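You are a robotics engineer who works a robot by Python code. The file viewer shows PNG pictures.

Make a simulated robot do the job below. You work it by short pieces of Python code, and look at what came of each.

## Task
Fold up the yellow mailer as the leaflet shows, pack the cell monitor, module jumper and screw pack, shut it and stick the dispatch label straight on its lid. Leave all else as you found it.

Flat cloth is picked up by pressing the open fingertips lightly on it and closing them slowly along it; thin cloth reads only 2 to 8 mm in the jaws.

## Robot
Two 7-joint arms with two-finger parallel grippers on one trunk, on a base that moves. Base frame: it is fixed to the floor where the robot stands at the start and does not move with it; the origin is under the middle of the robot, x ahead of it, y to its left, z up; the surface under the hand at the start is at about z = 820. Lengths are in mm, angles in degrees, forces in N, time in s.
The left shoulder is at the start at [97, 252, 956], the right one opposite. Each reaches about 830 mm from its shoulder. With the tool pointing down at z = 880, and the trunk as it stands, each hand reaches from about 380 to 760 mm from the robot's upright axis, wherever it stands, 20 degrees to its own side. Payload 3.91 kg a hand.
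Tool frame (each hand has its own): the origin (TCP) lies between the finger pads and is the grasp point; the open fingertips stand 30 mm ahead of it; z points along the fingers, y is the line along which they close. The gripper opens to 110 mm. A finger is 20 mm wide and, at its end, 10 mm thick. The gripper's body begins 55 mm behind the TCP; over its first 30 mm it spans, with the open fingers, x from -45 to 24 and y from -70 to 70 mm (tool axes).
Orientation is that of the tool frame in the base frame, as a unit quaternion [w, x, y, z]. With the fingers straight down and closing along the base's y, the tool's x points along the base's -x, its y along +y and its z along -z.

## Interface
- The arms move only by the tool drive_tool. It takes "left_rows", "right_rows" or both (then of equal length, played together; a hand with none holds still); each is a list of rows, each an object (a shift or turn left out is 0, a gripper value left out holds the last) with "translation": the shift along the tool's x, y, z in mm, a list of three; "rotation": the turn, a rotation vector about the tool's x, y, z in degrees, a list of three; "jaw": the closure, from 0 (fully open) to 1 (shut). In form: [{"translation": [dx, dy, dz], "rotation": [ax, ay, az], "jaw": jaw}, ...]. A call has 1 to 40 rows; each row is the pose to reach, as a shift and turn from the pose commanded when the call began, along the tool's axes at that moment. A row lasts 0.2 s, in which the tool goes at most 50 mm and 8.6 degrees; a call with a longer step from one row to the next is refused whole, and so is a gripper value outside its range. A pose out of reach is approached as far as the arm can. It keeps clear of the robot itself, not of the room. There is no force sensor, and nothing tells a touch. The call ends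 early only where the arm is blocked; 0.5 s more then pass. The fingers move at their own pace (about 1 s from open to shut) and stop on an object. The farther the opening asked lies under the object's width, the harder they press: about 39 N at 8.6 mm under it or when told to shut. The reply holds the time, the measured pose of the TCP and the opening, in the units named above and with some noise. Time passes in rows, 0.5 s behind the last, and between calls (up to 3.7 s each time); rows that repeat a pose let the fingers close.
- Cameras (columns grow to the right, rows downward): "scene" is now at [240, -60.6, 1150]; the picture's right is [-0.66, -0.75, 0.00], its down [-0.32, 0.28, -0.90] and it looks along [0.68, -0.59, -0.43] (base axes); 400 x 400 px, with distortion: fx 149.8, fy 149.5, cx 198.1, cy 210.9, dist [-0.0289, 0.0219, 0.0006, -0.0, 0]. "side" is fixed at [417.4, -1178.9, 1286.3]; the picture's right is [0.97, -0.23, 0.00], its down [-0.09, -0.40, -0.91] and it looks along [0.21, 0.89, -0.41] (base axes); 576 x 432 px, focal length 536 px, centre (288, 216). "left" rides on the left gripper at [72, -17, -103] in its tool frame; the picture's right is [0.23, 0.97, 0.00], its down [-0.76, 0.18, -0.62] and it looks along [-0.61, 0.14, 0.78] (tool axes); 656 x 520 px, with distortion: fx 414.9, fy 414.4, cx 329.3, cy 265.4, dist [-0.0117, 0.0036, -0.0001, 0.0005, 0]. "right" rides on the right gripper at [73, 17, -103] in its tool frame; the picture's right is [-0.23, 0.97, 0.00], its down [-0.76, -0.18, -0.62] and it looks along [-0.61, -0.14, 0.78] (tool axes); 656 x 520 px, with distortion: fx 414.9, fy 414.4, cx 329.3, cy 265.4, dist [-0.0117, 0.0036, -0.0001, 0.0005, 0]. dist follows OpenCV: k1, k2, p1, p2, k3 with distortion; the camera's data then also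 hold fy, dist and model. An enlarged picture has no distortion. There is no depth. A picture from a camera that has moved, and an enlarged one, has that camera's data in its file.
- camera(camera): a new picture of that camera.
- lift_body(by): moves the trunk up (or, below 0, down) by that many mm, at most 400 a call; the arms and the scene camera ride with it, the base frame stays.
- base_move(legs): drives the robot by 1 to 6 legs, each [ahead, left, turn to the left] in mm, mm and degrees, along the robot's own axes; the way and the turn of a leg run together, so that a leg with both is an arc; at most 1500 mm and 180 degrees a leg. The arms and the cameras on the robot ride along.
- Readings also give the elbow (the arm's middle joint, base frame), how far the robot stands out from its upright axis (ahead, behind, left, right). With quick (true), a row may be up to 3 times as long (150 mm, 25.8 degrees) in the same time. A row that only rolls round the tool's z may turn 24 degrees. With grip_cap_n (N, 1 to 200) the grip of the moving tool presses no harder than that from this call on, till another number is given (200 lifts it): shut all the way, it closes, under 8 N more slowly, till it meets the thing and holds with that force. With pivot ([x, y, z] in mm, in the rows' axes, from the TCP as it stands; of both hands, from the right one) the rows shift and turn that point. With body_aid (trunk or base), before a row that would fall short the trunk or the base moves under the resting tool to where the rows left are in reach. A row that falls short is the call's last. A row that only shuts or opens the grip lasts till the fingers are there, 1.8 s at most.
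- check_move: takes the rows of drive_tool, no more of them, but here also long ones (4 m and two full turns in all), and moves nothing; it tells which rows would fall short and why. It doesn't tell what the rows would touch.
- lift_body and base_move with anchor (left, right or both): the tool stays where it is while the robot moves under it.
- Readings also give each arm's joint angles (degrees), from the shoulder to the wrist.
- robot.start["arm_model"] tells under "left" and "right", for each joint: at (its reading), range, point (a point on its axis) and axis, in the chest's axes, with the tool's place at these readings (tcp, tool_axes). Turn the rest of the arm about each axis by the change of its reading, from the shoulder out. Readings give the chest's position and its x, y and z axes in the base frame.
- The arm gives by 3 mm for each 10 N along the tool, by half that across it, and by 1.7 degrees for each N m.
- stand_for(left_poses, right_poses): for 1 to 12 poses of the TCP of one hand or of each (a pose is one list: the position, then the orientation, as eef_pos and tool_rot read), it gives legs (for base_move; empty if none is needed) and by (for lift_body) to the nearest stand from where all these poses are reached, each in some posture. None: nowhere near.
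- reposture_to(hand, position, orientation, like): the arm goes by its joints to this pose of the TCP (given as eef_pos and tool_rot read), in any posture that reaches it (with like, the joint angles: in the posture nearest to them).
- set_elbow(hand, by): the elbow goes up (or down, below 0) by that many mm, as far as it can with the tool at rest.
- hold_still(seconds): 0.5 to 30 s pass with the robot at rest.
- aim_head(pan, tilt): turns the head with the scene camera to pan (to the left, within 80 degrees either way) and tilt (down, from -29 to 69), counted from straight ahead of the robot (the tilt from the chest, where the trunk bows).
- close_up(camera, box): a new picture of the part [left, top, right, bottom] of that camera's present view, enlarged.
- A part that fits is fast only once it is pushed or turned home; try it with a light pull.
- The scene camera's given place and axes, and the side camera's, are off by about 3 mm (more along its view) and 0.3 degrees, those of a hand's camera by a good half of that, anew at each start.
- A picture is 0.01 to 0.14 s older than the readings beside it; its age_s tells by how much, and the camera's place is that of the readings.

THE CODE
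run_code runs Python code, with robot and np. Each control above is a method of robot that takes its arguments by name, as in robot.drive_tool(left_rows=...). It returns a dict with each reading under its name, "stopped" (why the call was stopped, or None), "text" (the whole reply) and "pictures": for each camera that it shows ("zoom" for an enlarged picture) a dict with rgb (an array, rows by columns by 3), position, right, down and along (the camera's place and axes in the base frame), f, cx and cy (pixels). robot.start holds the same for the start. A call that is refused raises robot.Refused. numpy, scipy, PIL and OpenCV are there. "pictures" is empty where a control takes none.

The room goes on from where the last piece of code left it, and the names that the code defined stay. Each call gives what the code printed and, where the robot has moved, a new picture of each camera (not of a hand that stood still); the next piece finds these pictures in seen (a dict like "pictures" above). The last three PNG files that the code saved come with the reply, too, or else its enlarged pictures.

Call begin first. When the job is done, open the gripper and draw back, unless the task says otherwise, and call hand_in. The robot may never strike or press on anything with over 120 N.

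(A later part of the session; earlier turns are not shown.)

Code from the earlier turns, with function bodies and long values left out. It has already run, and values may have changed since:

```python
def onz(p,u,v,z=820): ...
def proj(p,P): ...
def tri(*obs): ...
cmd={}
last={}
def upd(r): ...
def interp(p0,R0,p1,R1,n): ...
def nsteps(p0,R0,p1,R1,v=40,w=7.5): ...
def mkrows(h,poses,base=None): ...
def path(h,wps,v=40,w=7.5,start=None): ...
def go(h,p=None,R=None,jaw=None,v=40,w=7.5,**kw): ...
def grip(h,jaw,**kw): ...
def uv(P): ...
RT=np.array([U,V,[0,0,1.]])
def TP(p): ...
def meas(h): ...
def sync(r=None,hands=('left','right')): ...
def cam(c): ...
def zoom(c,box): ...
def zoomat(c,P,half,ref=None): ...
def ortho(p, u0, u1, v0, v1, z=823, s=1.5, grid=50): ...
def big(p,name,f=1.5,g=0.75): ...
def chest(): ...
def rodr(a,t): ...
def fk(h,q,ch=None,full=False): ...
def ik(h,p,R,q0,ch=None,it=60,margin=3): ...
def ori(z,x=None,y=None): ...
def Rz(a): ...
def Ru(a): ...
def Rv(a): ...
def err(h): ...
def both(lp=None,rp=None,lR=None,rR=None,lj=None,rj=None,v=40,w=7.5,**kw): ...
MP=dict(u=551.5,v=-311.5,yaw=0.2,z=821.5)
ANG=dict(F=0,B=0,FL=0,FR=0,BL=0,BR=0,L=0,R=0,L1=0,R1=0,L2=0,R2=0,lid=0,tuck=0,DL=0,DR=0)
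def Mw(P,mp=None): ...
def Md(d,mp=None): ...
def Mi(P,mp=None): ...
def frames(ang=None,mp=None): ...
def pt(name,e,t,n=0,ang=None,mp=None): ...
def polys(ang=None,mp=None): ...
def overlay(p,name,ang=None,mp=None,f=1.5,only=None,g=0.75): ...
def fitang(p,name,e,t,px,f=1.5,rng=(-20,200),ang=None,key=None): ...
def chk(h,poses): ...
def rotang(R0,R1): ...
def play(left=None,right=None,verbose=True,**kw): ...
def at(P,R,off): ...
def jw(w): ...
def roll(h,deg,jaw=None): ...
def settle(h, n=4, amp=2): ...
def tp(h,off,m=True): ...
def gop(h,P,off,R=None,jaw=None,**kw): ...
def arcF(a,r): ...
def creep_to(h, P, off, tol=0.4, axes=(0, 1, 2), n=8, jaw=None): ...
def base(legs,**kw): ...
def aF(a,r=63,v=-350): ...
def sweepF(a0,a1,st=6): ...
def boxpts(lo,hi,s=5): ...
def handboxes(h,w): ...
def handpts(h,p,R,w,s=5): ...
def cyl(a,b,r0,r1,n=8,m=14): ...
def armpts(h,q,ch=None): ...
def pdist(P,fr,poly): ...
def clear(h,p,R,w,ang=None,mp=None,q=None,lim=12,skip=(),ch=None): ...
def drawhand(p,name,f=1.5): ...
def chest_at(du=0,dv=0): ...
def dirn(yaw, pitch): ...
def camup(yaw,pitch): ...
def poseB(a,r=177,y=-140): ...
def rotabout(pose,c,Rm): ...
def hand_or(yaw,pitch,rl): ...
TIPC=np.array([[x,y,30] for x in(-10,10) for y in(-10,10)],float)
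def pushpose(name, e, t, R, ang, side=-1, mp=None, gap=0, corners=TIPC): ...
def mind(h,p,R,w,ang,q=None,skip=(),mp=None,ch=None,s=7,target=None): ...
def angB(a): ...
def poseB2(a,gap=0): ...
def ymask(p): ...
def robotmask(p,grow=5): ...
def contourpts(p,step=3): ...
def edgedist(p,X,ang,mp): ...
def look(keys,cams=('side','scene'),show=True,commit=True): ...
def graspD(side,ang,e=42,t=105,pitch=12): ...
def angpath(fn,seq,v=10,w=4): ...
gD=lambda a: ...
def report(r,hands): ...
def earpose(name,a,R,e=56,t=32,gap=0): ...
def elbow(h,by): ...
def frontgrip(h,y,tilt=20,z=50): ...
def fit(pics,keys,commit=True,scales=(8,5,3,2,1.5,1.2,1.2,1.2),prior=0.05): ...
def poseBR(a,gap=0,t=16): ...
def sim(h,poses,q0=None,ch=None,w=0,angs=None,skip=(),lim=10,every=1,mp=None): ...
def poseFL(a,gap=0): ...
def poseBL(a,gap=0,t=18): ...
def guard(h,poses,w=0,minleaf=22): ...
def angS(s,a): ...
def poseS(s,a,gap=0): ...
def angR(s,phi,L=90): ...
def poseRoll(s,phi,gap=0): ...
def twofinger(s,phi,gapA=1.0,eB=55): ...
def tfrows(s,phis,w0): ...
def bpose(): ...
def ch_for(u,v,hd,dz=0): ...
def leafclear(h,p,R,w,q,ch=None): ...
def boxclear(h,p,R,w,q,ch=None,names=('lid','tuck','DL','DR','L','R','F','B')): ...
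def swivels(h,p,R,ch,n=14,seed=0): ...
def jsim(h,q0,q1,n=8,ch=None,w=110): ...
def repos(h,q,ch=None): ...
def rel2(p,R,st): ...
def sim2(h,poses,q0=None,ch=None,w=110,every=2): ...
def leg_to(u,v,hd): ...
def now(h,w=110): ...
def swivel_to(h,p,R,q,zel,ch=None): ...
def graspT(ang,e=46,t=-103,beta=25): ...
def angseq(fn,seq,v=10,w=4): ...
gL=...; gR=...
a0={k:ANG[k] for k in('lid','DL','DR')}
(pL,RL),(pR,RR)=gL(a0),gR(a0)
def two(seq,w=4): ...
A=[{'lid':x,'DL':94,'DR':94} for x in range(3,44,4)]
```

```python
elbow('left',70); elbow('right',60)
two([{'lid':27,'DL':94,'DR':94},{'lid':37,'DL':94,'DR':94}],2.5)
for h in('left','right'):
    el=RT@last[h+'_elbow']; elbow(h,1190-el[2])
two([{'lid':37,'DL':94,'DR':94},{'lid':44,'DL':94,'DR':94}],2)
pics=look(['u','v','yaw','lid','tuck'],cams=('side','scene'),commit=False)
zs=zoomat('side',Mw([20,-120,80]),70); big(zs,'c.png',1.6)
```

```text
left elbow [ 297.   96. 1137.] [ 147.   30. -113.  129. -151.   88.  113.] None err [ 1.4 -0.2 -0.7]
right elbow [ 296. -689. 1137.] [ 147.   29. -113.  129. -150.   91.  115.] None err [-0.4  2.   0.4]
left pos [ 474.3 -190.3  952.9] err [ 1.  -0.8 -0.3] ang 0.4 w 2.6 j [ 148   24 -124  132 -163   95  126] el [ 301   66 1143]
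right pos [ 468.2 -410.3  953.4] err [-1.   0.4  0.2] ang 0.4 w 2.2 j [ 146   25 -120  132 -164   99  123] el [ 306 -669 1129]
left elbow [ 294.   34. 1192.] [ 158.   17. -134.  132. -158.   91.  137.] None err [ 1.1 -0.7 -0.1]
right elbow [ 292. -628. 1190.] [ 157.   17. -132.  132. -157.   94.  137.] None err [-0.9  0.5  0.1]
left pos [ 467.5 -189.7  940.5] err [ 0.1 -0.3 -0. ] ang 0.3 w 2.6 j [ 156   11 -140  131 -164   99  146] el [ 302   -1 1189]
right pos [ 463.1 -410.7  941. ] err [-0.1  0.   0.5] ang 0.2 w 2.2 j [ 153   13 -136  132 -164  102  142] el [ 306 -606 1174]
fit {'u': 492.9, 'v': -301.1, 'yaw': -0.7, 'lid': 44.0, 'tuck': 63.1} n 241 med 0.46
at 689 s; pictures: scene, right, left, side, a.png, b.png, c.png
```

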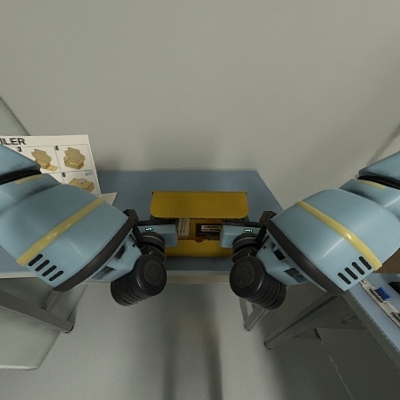

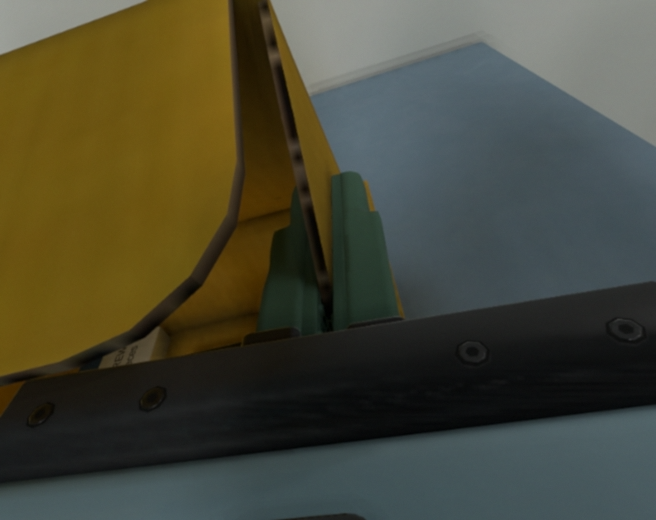

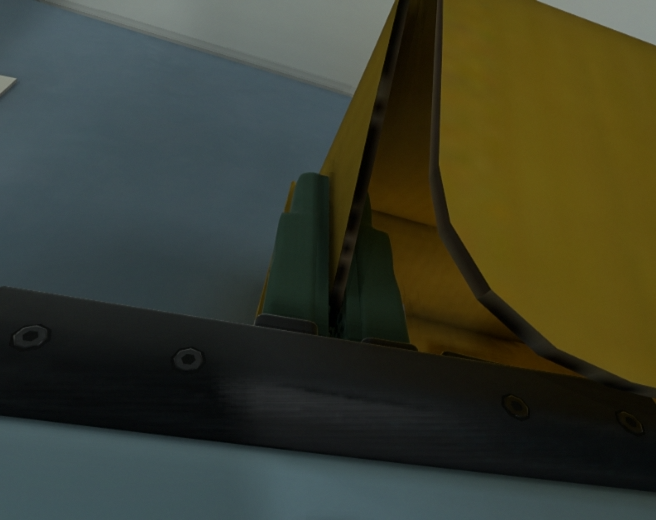

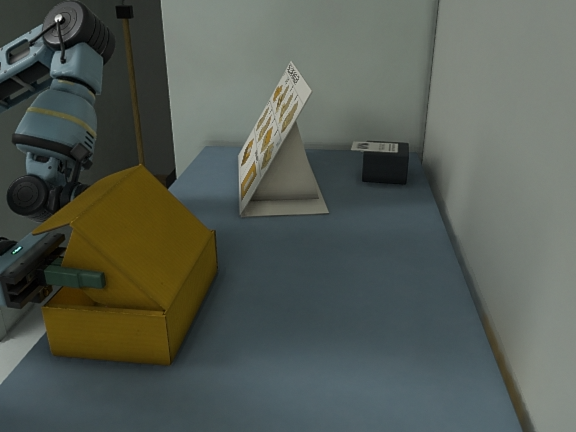

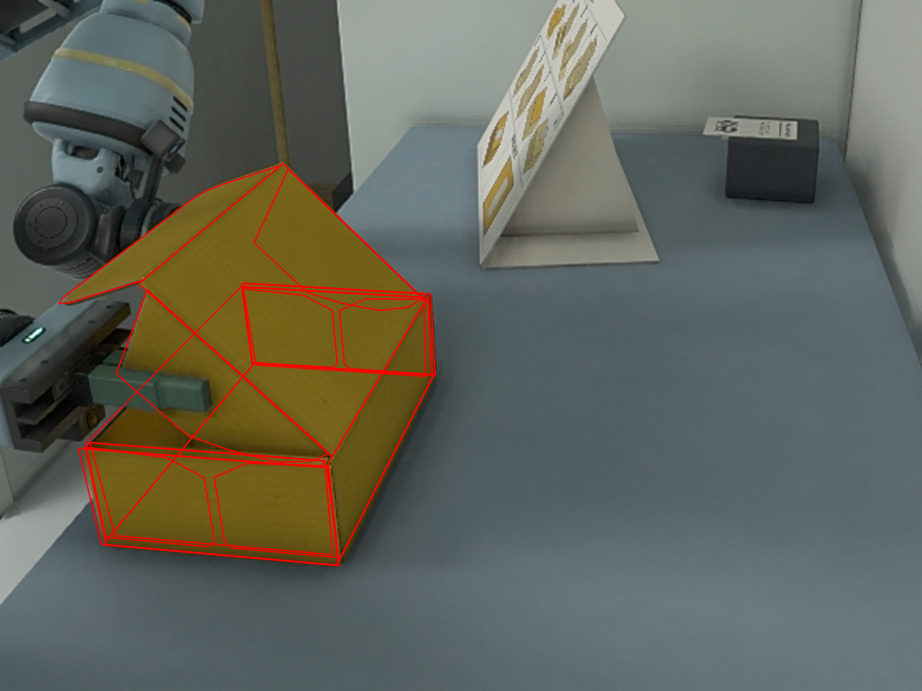

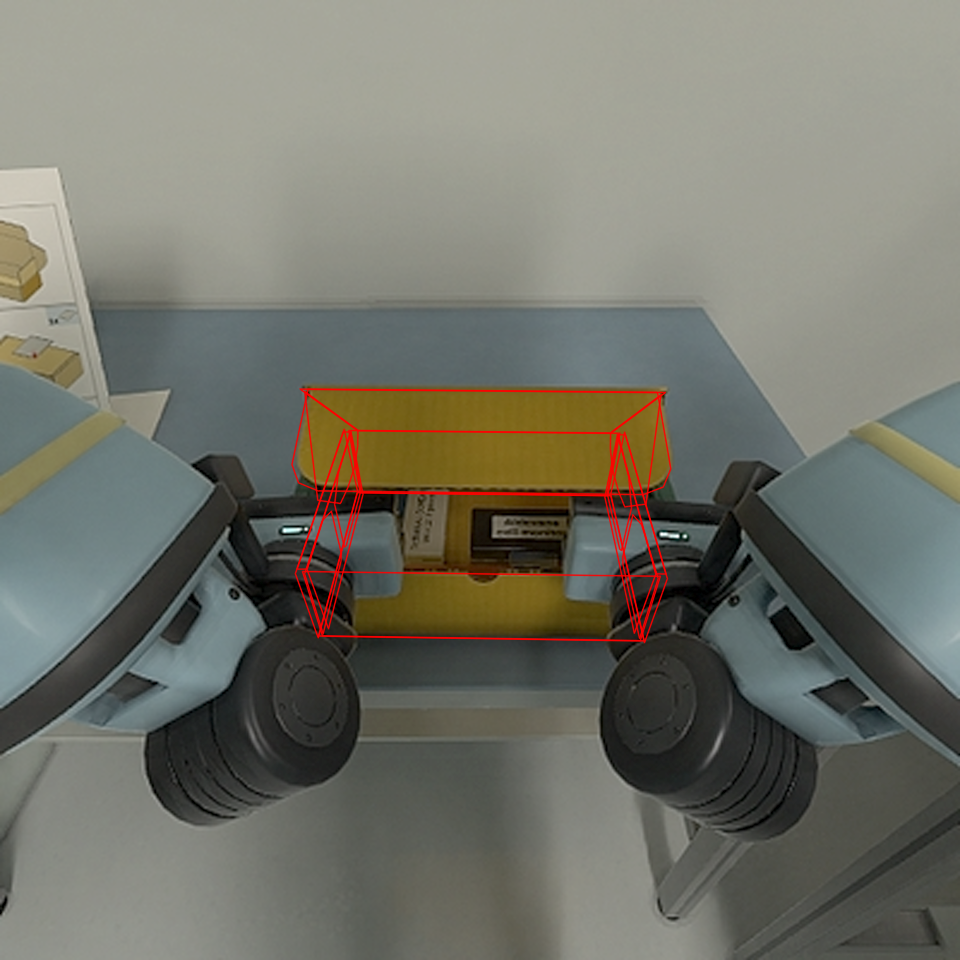

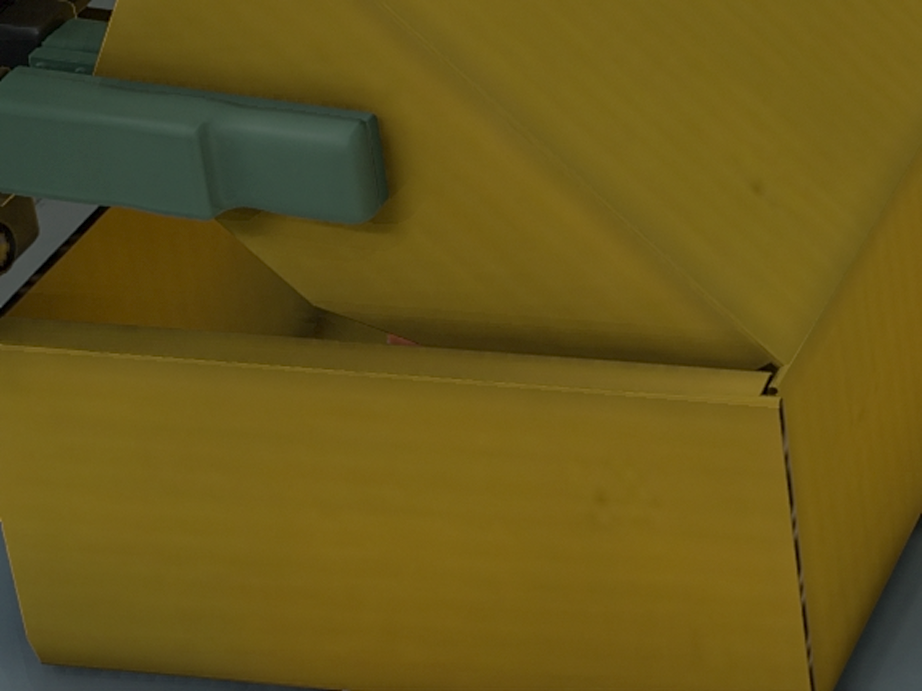

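```python
MP.update(u=492.3,v=-300.8,yaw=-0.8); ANG.update(tuck=65,lid=44,DL=90)
pL,RL=cmd['left']
RPR=camup(-90,65)
def press(a,gap=0,e=100,t=25,R=None): 
    R=RPR if R is None else R
    return pushpose('lid',e,t,R,a,-1,gap=gap),R
pp,_=press({'lid':44},25); print(pp,TIPC)
plx=path('left',[(pL-28*RL[:,2],RL),(pL-72*RL[:,2]+[0,0,8],Rv(8)@RL)],v=12)
q=sim('left',plx,w=22,lim=12,every=2)
ply=path('left',[(np.array([385,-130,985.]),camup(-30,30)),(np.array([450,-110,1050.]),camup(-75,55)),(pp+[0,20,70],RPR),(pp,RPR)],start=plx[-1][:2])
q=sim('left',ply,q,w=22,lim=25,every=2)
A=[{'lid':x} for x in(44,64,80,91)]
q=sim('left',[press(a) for a in A],q,w=0,angs=[dict(a,tuck=95) for a in A],lim=25)
```

```text
[ 531.9 -263.7 1023.3] [[-10. -10.  30.]
 [-10.  10.  30.]
 [ 10. -10.  30.]
 [ 10.  10.  30.]]
0 [ 458. -190.  941.] e0 [ 159    7 -143  133 -161   99  151] el [ 296  -26 1205] ['f+/DL 11', 'f-/DL 5'] (252, 'f-')
2 [ 439. -190.  942.] e0 [ 159    6 -141  136 -160  103  152] el [ 296  -29 1205] ['f+/DL 12', 'f-/DL 5'] (261, 'f-')
4 [ 418. -191.  947.] e0 [ 161    8 -138  141 -155  102  151] el [ 289  -23 1216] ['f-/DL 5'] (273, 'f-')
5 [ 407. -191.  949.] e7 [ 163    6 -137  141 -150  101  152] el [ 283  -33 1225] ['f-/DL 5'] (280, 'f-')
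6 [ 396. -192.  951.] e15 [ 166    2 -136  141 -144   98  155] el [ 271  -53 1242] ['f-/DL 11'] (287, 'f-')
0 [ 394. -181.  957.] e31 [ 167    9 -135  141 -147   91  146] el [ 267  -13 1244] ['f+/tuck 20', 'f+/DL 15', 'f-/DL 17'] (283, 'f-')
1 [ 392. -171.  963.] e43 [ 167   20 -133  141 -149   81  133] el [ 258   48 1236] ['f+/tuck 18', 'f+/DL 17'] (279, 'f-')
2 [ 390. -161.  968.] e48 [ 163   37 -125  141 -147   69  112] el [ 240  133 1196] ['f+/tuck 18', 'f+/DL 23'] (276, 'f-')
3 [ 389. -151.  974.] e46 [ 159   50 -119  141 -140   58   92] el [ 210  191 1157] ['f+/tuck 23'] (273, 'f-')
4 [ 387. -140.  979.] e38 [ 156   59 -113  141 -131   51   76] el [ 182  225 1127] [] (271, 'f-')
5 [ 385. -130.  985.] e27 [ 154   65 -109  141 -121   47   62] el [ 158  244 1108] [] (269, 'f-')
6 [ 394. -127.  994.] e6 [ 155   67 -108  141 -116   46   53] el [ 148  249 1106] [] (266, 'f-')
8 [ 413. -121. 1013.] e0 [ 160   65 -110  130  -87   44   20] el [ 149  245 1121] [] (254, 'body')
10 [ 431. -116. 1031.] e0 [ 159   60 -106  117  -65   53   -9] el [ 171  229 1134] [] (236, 'body')
12 [ 450. -110. 1050.] e0 [ 157   53 -103  102  -52   68  -28] el [ 201  203 1147] [] (221, 'body')
14 [ 483. -163. 1067.] e0 [ 155   40 -102   89  -50   72  -33] el [ 249  143 1170] ['f+/lid 25'] (241, 'body')
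16 [ 515. -217. 1085.] e0 [ 154   25 -100   72  -48   80  -40] el [ 285   68 1184] [] (275, 'body')
18 [ 532. -254. 1058.] e0 [ 151   18 -101   65  -49   80  -44] el [ 304   27 1173] [] (273, 'fore')
19 [ 532. -264. 1023.] e0 [ 148   18 -102   68  -50   76  -43] el [ 310   28 1160] ['f+/lid 17'] (262, 'fore')
0 [ 514. -263. 1006.] e0 [ 148   21 -103   76  -52   72  -39] el [ 306   45 1158] ['f+/lid 0', 'f-/lid 7'] (263, 'fore')
1 [ 489. -263.  979.] e0 [ 148   24 -105   85  -54   67  -35] el [ 302   63 1153] ['f+/lid 0', 'f-/lid 4'] (264, 'fore')
2 [ 477. -263.  951.] e0 [ 146   26 -106   90  -56   63  -33] el [ 302   71 1145] ['f+/lid 0', 'f-/lid 2'] (258, 'fore')
3 [ 474. -263.  930.] e0 [ 145   26 -108   92  -58   60  -33] el [ 305   73 1137] ['f+/lid 0', 'f-/lid -0'] (251, 'fore')
at 689 s; pictures: none, as the robot has not moved
```

```python
grip('left',jw(22))
go('left',pL-22*RL[:,2],RL,v=10)
before=meas('right')
r=upd(robot.base_move(legs=[[-55,0,0]],anchor='right')); print(r['stopped']); upd(robot.hold_still(seconds=0.7)); 
print(bpose(),'right moved',meas('right')[0]-before[0],meas('left')[0],np.round(last['left_joint angles']),np.round(last['right_joint angles']))
sync()
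pics=look(['u','v','yaw','lid','tuck'],cams=('side','scene','left'),commit=False)
```

```text
left pos [ 467.9 -190.5  939.6] err [ 0.4 -1.1 -0.9] ang 0.3 w 22.5 j [ 156   11 -140  131 -164   99  146] el [ 302   -4 1188]
left pos [ 446.5 -191.   939.5] err [ 1.  -0.9 -1.9] ang 0.3 w 22.5 j [ 156   11 -138  135 -163  104  145] el [ 303   -1 1185]
None
(array([-123.1, -298. ]), -0.09999999999999787) right moved [ 0.1  0.  -0.2] [ 392.1 -190.7  942. ] [ 155.   11. -138.  135. -163.  104.  146.] [ 155.   12. -140.  122. -164.   92.  143.]
fit {'u': 493.1, 'v': -300.1, 'yaw': -1.0, 'lid': 43.9, 'tuck': 67.1} n 700 med 1.15
at 693 s; pictures: scene, left, side, a.png, b.png, c.png
```

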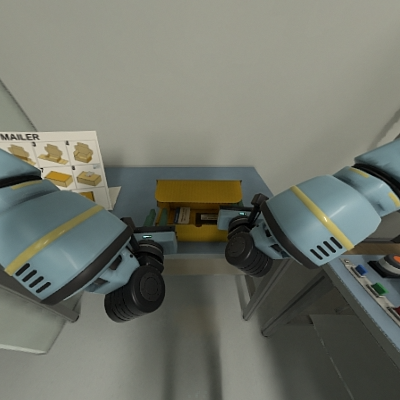

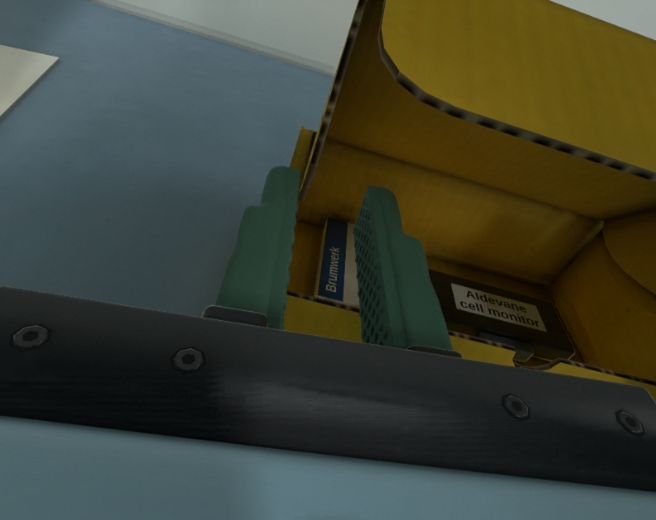

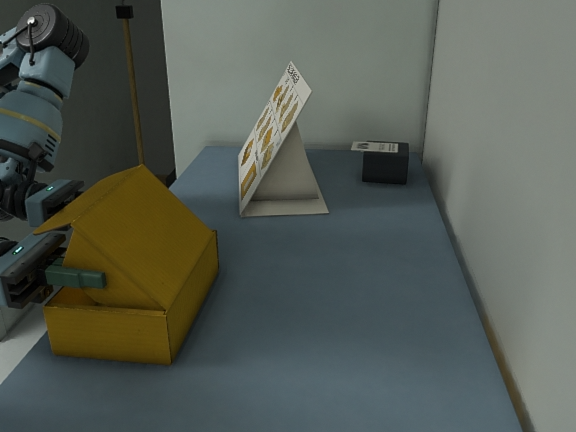

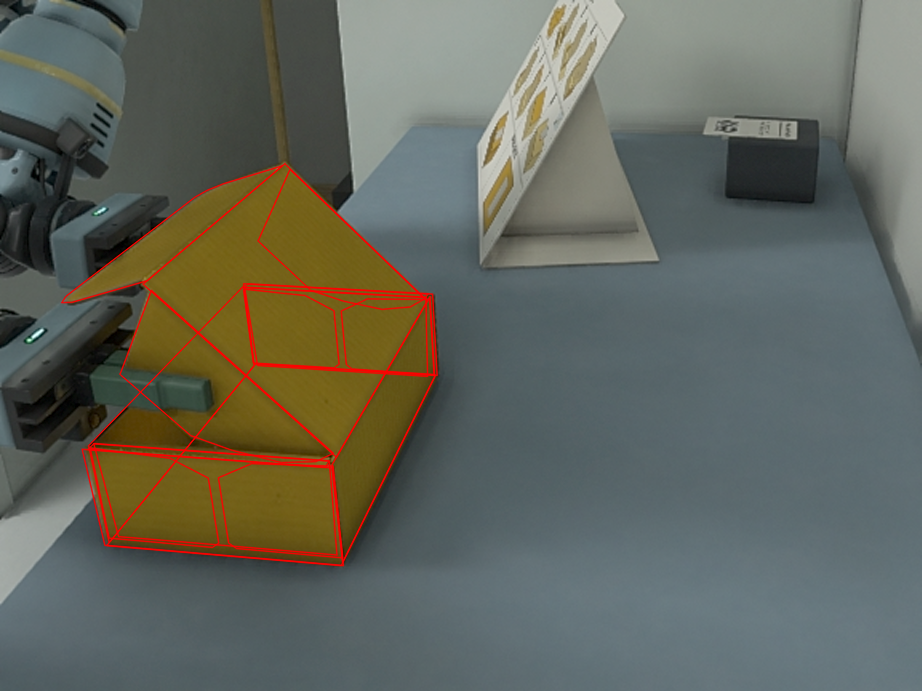

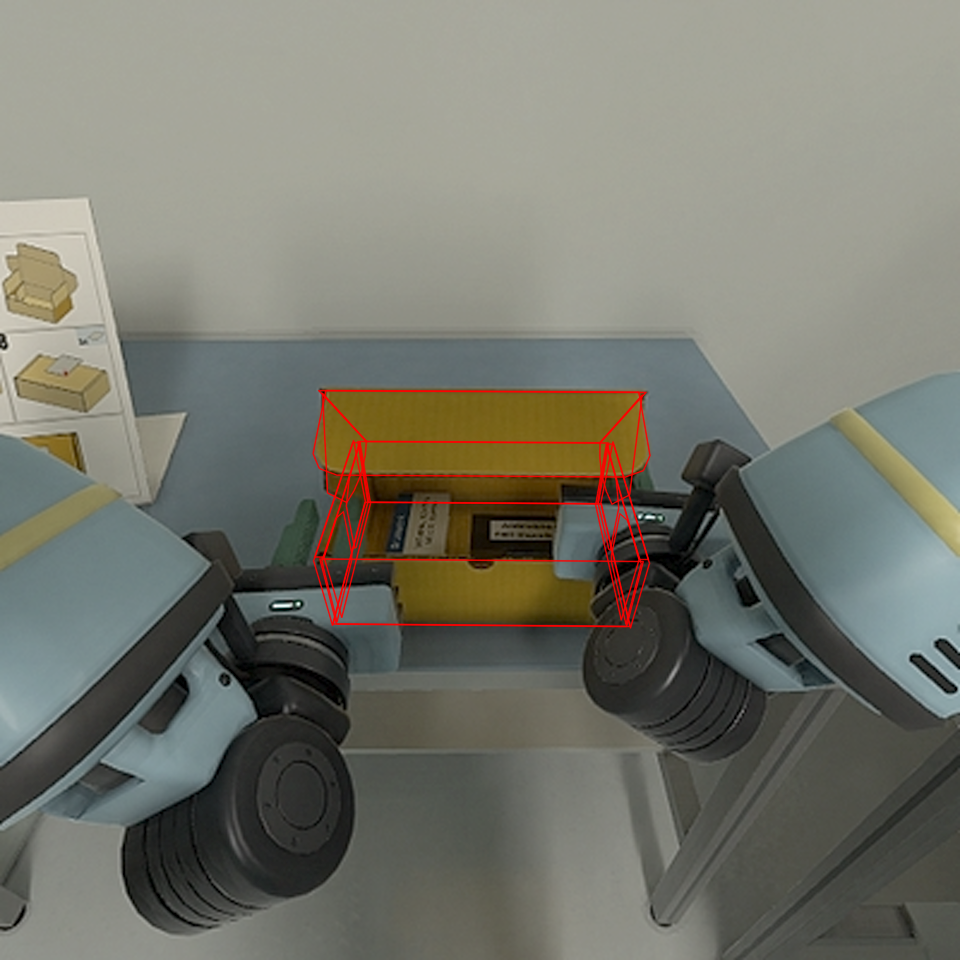

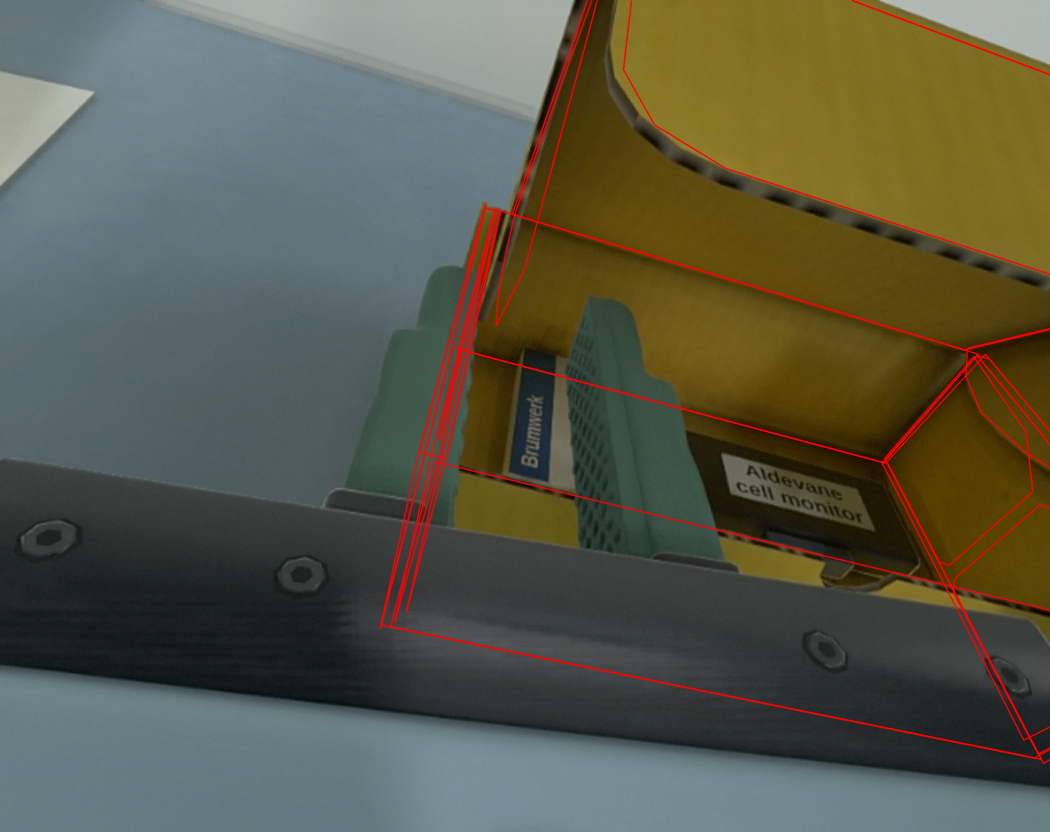

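```python
MP.update(u=493,v=-300.3,yaw=-0.9)
RPR=camup(-60,60)
pp,_=press({'lid':44},25)
pL,RL=cmd['left']
ply=path('left',[(pL+[-3,30,0],camup(-12,10)),(np.array([400,-110,985.]),camup(-40,35)),(np.array([450,-110,1050.]),camup(-60,55)),(pp+[0,20,60],RPR),(pp,RPR)],v=25,w=6)
q=sim('left',ply,w=22,lim=25,every=2)
A=[{'lid':x} for x in(44,64,80,91)]
q=sim('left',[press(a) for a in A],q,w=0,angs=[dict(a,tuck=95) for a in A],lim=25)
def handdist(qL,qR,wl=0,wr=0):
    from scipy.spatial import cKDTree
    P={}
    for h,q,w in(('left',qL,wl),('right',qR,wr)):
        p,R=fk(h,q); P[h]=np.concatenate(list(handpts(h,p,R,w,8).values())+list(armpts(h,q).values()))
    return cKDTree(P['left']).query(P['right'])[0].min().round()
q,_=ik('left',*press({'lid':44}),q); print(handdist(q,last['right_joint angles']))
```

```text
0 [ 391. -181.  942.] e8 [ 164    8 -144  138 -161   95  151] el [ 227  -18 1224] ['f+/DL 16', 'f-/DL 19'] (278, 'f-')
1 [ 390. -171.  942.] e20 [ 167   12 -144  140 -161   88  148] el [ 215    4 1236] ['f+/DL 15', 'f-/DL 24'] (272, 'f-')
2 [ 389. -161.  942.] e33 [ 167   15 -144  141 -161   85  144] el [ 211   22 1236] ['f+/DL 19'] (266, 'f-')
3 [ 391. -153.  948.] e43 [ 167   19 -144  141 -161   80  138] el [ 207   42 1232] ['f+/DL 20'] (263, 'f-')
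4 [ 392. -146.  954.] e55 [ 167   24 -144  141 -161   74  131] el [ 200   71 1226] ['f+/DL 23'] (261, 'f-')
5 [ 394. -139.  960.] e64 [ 167   34 -144  141 -161   64  119] el [ 183  122 1209] [] (258, 'f-')
6 [ 395. -132.  967.] e0 [ 167   54 -136  138 -159   41   96] el [ 126  210 1159] [] (255, 'f-')
8 [ 398. -117.  979.] e0 [ 166   61 -129  132 -125   31   59] el [ 104  232 1140] [] (250, 'f-')
10 [ 410. -110.  998.] e0 [ 167   60 -125  123  -88   33   21] el [ 106  228 1147] [] (248, 'f-')
12 [ 430. -110. 1024.] e0 [ 166   54 -119  110  -65   45   -4] el [ 128  207 1163] [] (239, 'body')
14 [ 450. -110. 1050.] e0 [ 163   47 -115   96  -53   59  -19] el [ 156  177 1177] [] (231, 'body')
16 [ 472. -148. 1060.] e0 [ 162   39 -114   89  -52   60  -18] el [ 183  139 1190] ['f+/lid 23'] (239, 'body')
18 [ 494. -186. 1069.] e0 [ 160   30 -113   80  -50   62  -18] el [ 206   97 1199] [] (254, 'body')
20 [ 516. -224. 1079.] e0 [ 158   22 -111   69  -49   65  -19] el [ 227   49 1201] [] (275, 'body')
22 [ 527. -250. 1064.] e0 [ 156   17 -112   65  -49   65  -19] el [ 239   23 1194] [] (287, 'body')
24 [ 527. -263. 1024.] e0 [ 153   17 -113   69  -51   60  -17] el [ 246   21 1181] ['f+/lid 18'] (285, 'body')
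0 [ 509. -263. 1007.] e0 [ 154   19 -115   76  -52   55  -13] el [ 241   36 1184] ['f+/lid 0', 'f+/tuck 20', 'f-/lid 6'] (287, 'body')
1 [ 483. -262.  979.] e0 [ 155   22 -117   86  -55   50   -8] el [ 235   51 1185] ['f+/lid -0', 'f-/lid 4'] (288, 'body')
2 [ 471. -262.  951.] e0 [ 155   23 -120   91  -58   45   -5] el [ 236   56 1181] ['f+/lid -0', 'f-/lid 2'] (284, 'body')
3 [ 468. -262.  930.] e0 [ 154   23 -122   92  -60   42   -3] el [ 239   56 1175] ['f+/lid 0', 'f-/lid -0'] (279, 'body')
117.0
at 693 s; pictures: none, as the robot has not moved
```

```python
ply=path('left',[(pL+[-2,60,0],camup(-1,14)),(np.array([400,-100,975.]),camup(-8,38)),(np.array([450,-100,1050.]),camup(-45,55)),(pp+[0,20,60],RPR),(pp,RPR)],v=25,w=6)
q=sim('left',ply,w=22,lim=20,every=2)
rows=mkrows('left',ply[:30]); r=robot.check_move(left_rows=rows); print(r['text'][:600])
```

```text
0 [ 391. -171.  942.] e0 [ 163   11 -144  138 -161   95  150] el [ 228   -4 1219] ['f+/DL 13'] (270, 'f-')
1 [ 391. -151.  942.] e4 [ 165   17 -144  140 -161   90  145] el [ 217   32 1224] ['f+/DL 18'] (256, 'f-')
2 [ 390. -131.  942.] e7 [ 166   24 -144  141 -161   83  139] el [ 203   71 1222] [] (243, 'f-')
3 [ 392. -125.  949.] e4 [ 167   32 -142  141 -160   76  130] el [ 186  111 1214] [] (241, 'f-')
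4 [ 394. -118.  955.] e0 [ 167   39 -137  141 -154   70  119] el [ 169  146 1200] [] (239, 'f-')
6 [ 398. -106.  968.] e0 [ 167   48 -129  137 -137   62   99] el [ 144  185 1181] [] (236, 'f-')
8 [ 407. -100.  986.] e0 [ 167   53 -123  131 -119   55   77] el [ 130  202 1170] [] (234, 'f-')
10 [ 421. -100. 1007.] e0 [ 167   54 -120  123 -101   51   51] el [ 125  206 1168] [] (235, 'f-')
12 [ 436. -100. 1029.] e0 [ 166   52 -117  113  -81   51   25] el [ 131  200 1172] [] (235, 'f-')
14 [ 450. -100. 1050.] e0 [ 163   49 -113  101  -66   59    3] el [ 148  186 1174] [] (237, 'f-')
16 [ 472. -141. 1060.] e0 [ 161   41 -110   93  -62   60   -1] el [ 179  148 1184] [] (243, 'body')
18 [ 494. -182. 1069.] e0 [ 158   32 -108   83  -59   63   -7] el [ 208  106 1189] [] (255, 'body')
20 [ 516. -223. 1079.] e0 [ 155   23 -105   70  -56   68  -14] el [ 232   56 1188] [] (275, 'body')
22 [ 527. -250. 1064.] e0 [ 152   18 -105   65  -55   68  -16] el [ 246   28 1179] [] (287, 'body')
24 [ 527. -263. 1024.] e0 [ 150   18 -107   68  -57   63  -14] el [ 252   27 1166] ['f+/lid 18'] (285, 'body')
every row is in reach
at 693 s; pictures: scene, side
```

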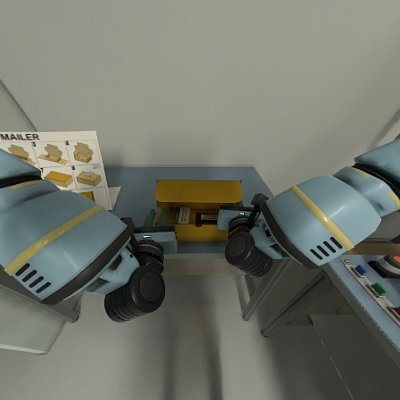

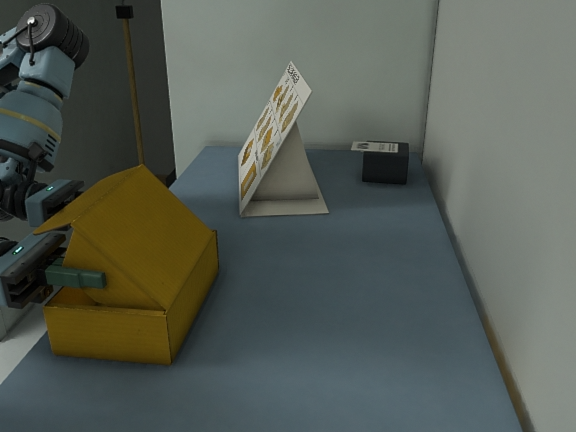

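```python
play(left=ply[:10]); play(left=[(p,R,1) for p,R,_ in ply[10:]])
settle('left')
go('left',*press({'lid':44},8),v=8)
pics=look(['u','v','yaw','lid','tuck'],cams=('side','scene'),commit=False)
zs=zoomat('side',press({'lid':44})[0],60); big(zs,'c.png',1.6)
```

```text
left pos [414.3 -99.9 994.3] err [ 0.   0.1 -2.1] ang 0.2 w 22.5 j [ 168   53 -123  127 -111   52   65] el [ 125  207 1171]
left pos [ 526.1 -263.  1023.4] err [-0.9  0.  -0.5] ang 0.2 w 0.2 j [143  19 -94  69 -69  69 -10] el [ 263   34 1136]
left bias [-0.6  0.2 -1. ] [ 0.1 -0.1 -0. ]
left pos [ 515.7 -263.2 1011.8] err [ 0.9 -0.4 -0.4] ang 0.2 w 0.2 j [142  21 -94  74 -70  67  -8] el [ 260   44 1129]
fit {'u': 494.4, 'v': -299.8, 'yaw': -1.0, 'lid': 44.2, 'tuck': 64.8} n 236 med 0.43
at 702 s; pictures: scene, left, side, a.png, b.png, c.png
```

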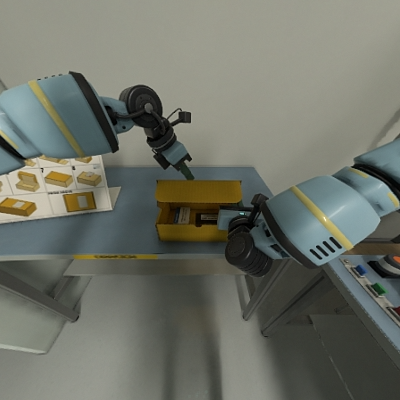

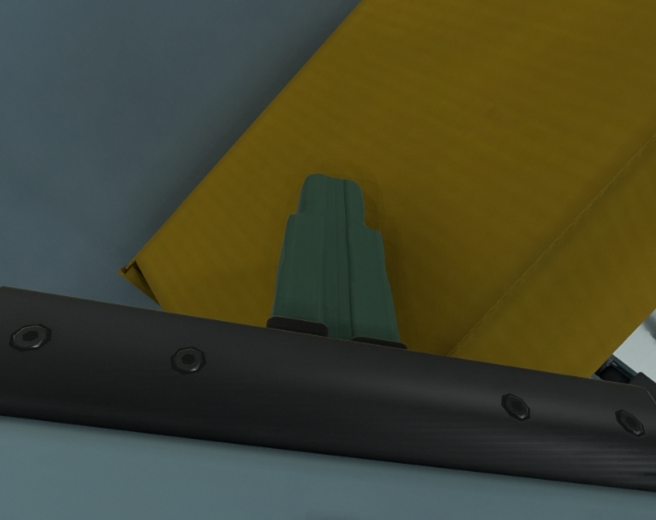

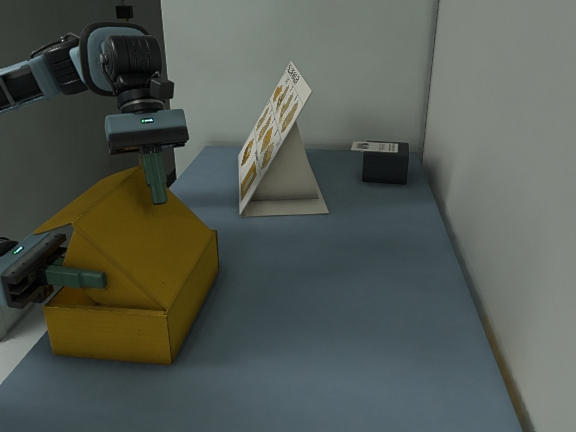

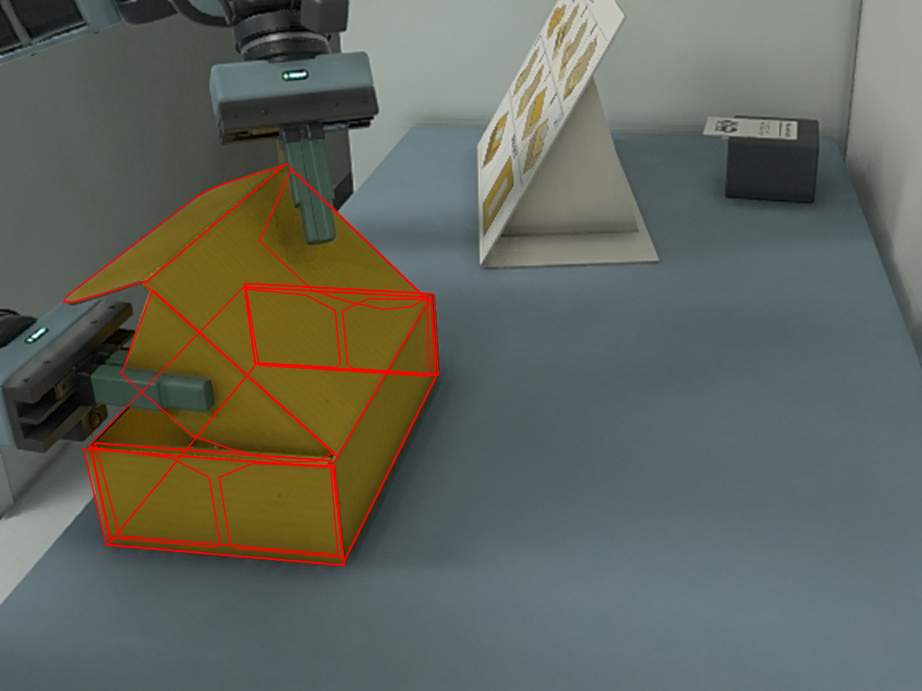

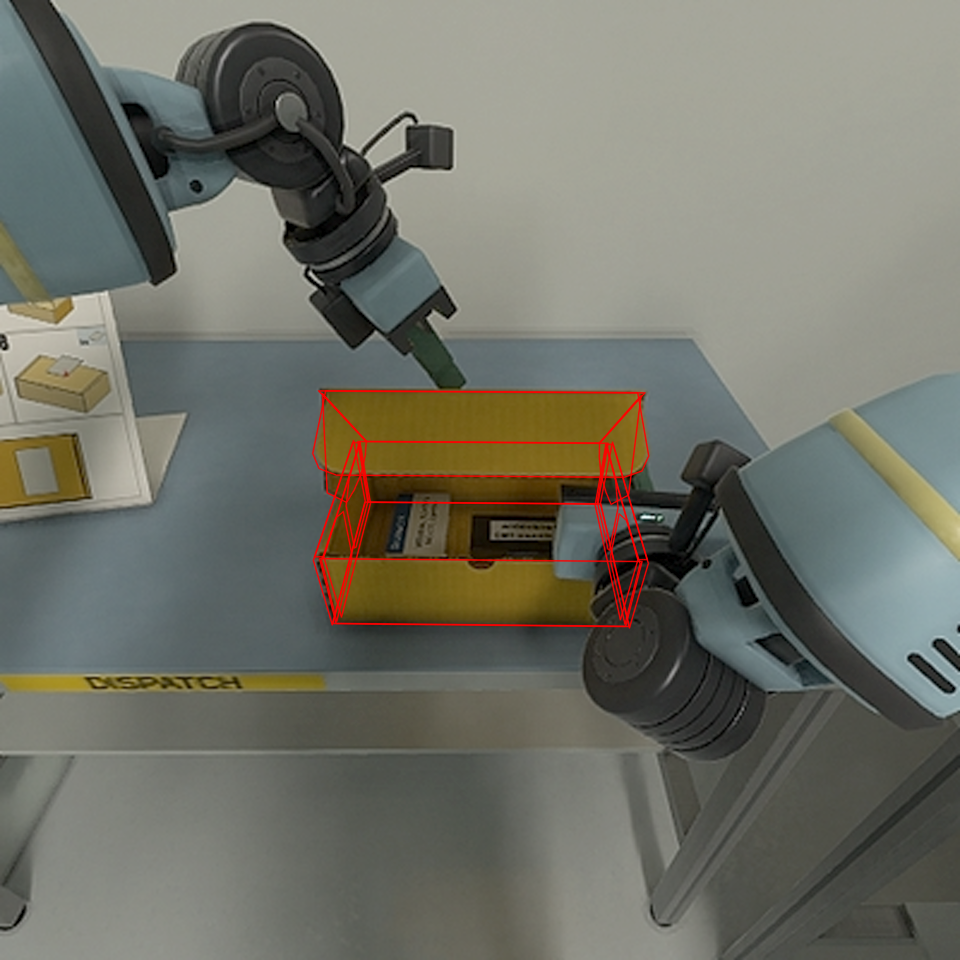

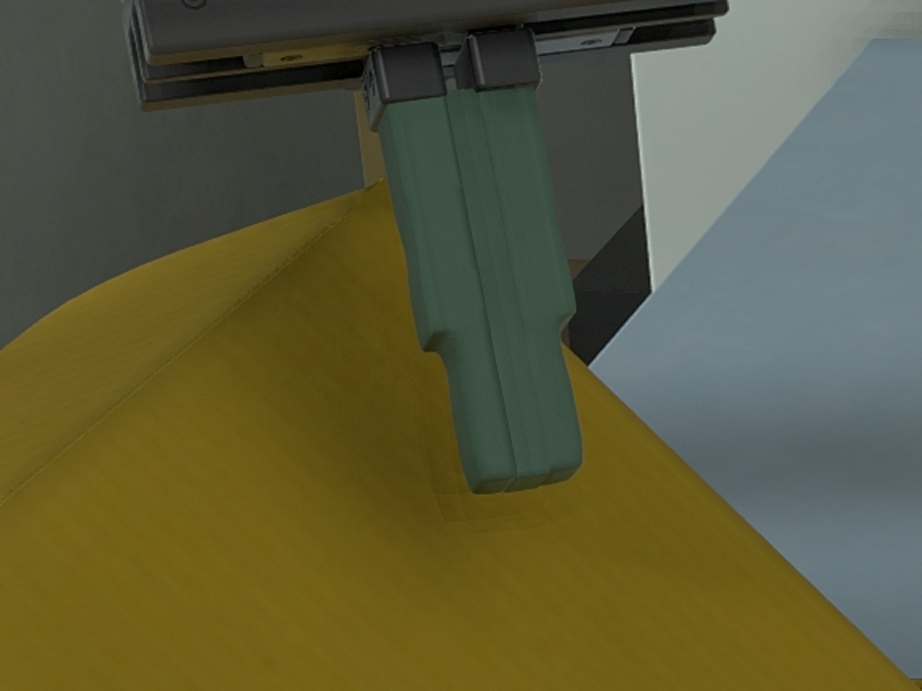

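```python
MP.update(u=493.8,v=-300.1,yaw=-0.9)
go('left',*press({'lid':44},-1.5),v=3)
grip('right',jw(22))
pR,RR=cmd['right']
go('right',pR-74*RR[:,2],RR,v=12)
ANG.update(DR=89,DL=89)
pics=look(['u','v','yaw','lid','tuck'],cams=('side','scene','right'),commit=False)
```

```text
left pos [ 509.3 -262.3 1004.8] err [ 0.6  0.2 -0.8] ang 0.2 w 0.2 j [142  22 -95  76 -71  66  -6] el [ 260   51 1127]
right pos [ 464.7 -409.5  940.8] err [ 2.1  1.2 -0.5] ang 0.0 w 22.2 j [ 155   11 -141  122 -164   91  144] el [ 249 -597 1183]
right pos [ 390.  -407.   944.9] err [ 1.2 -1.2  0.8] ang 0.1 w 22.2 j [ 154   12 -135  135 -162  106  143] el [ 250 -599 1176]
fit {'u': 493.8, 'v': -300.6, 'yaw': -0.7, 'lid': 42.9, 'tuck': 66.3} n 511 med 0.95
at 706 s; pictures: scene, right, left, side, a.png, b.png, c.png
```

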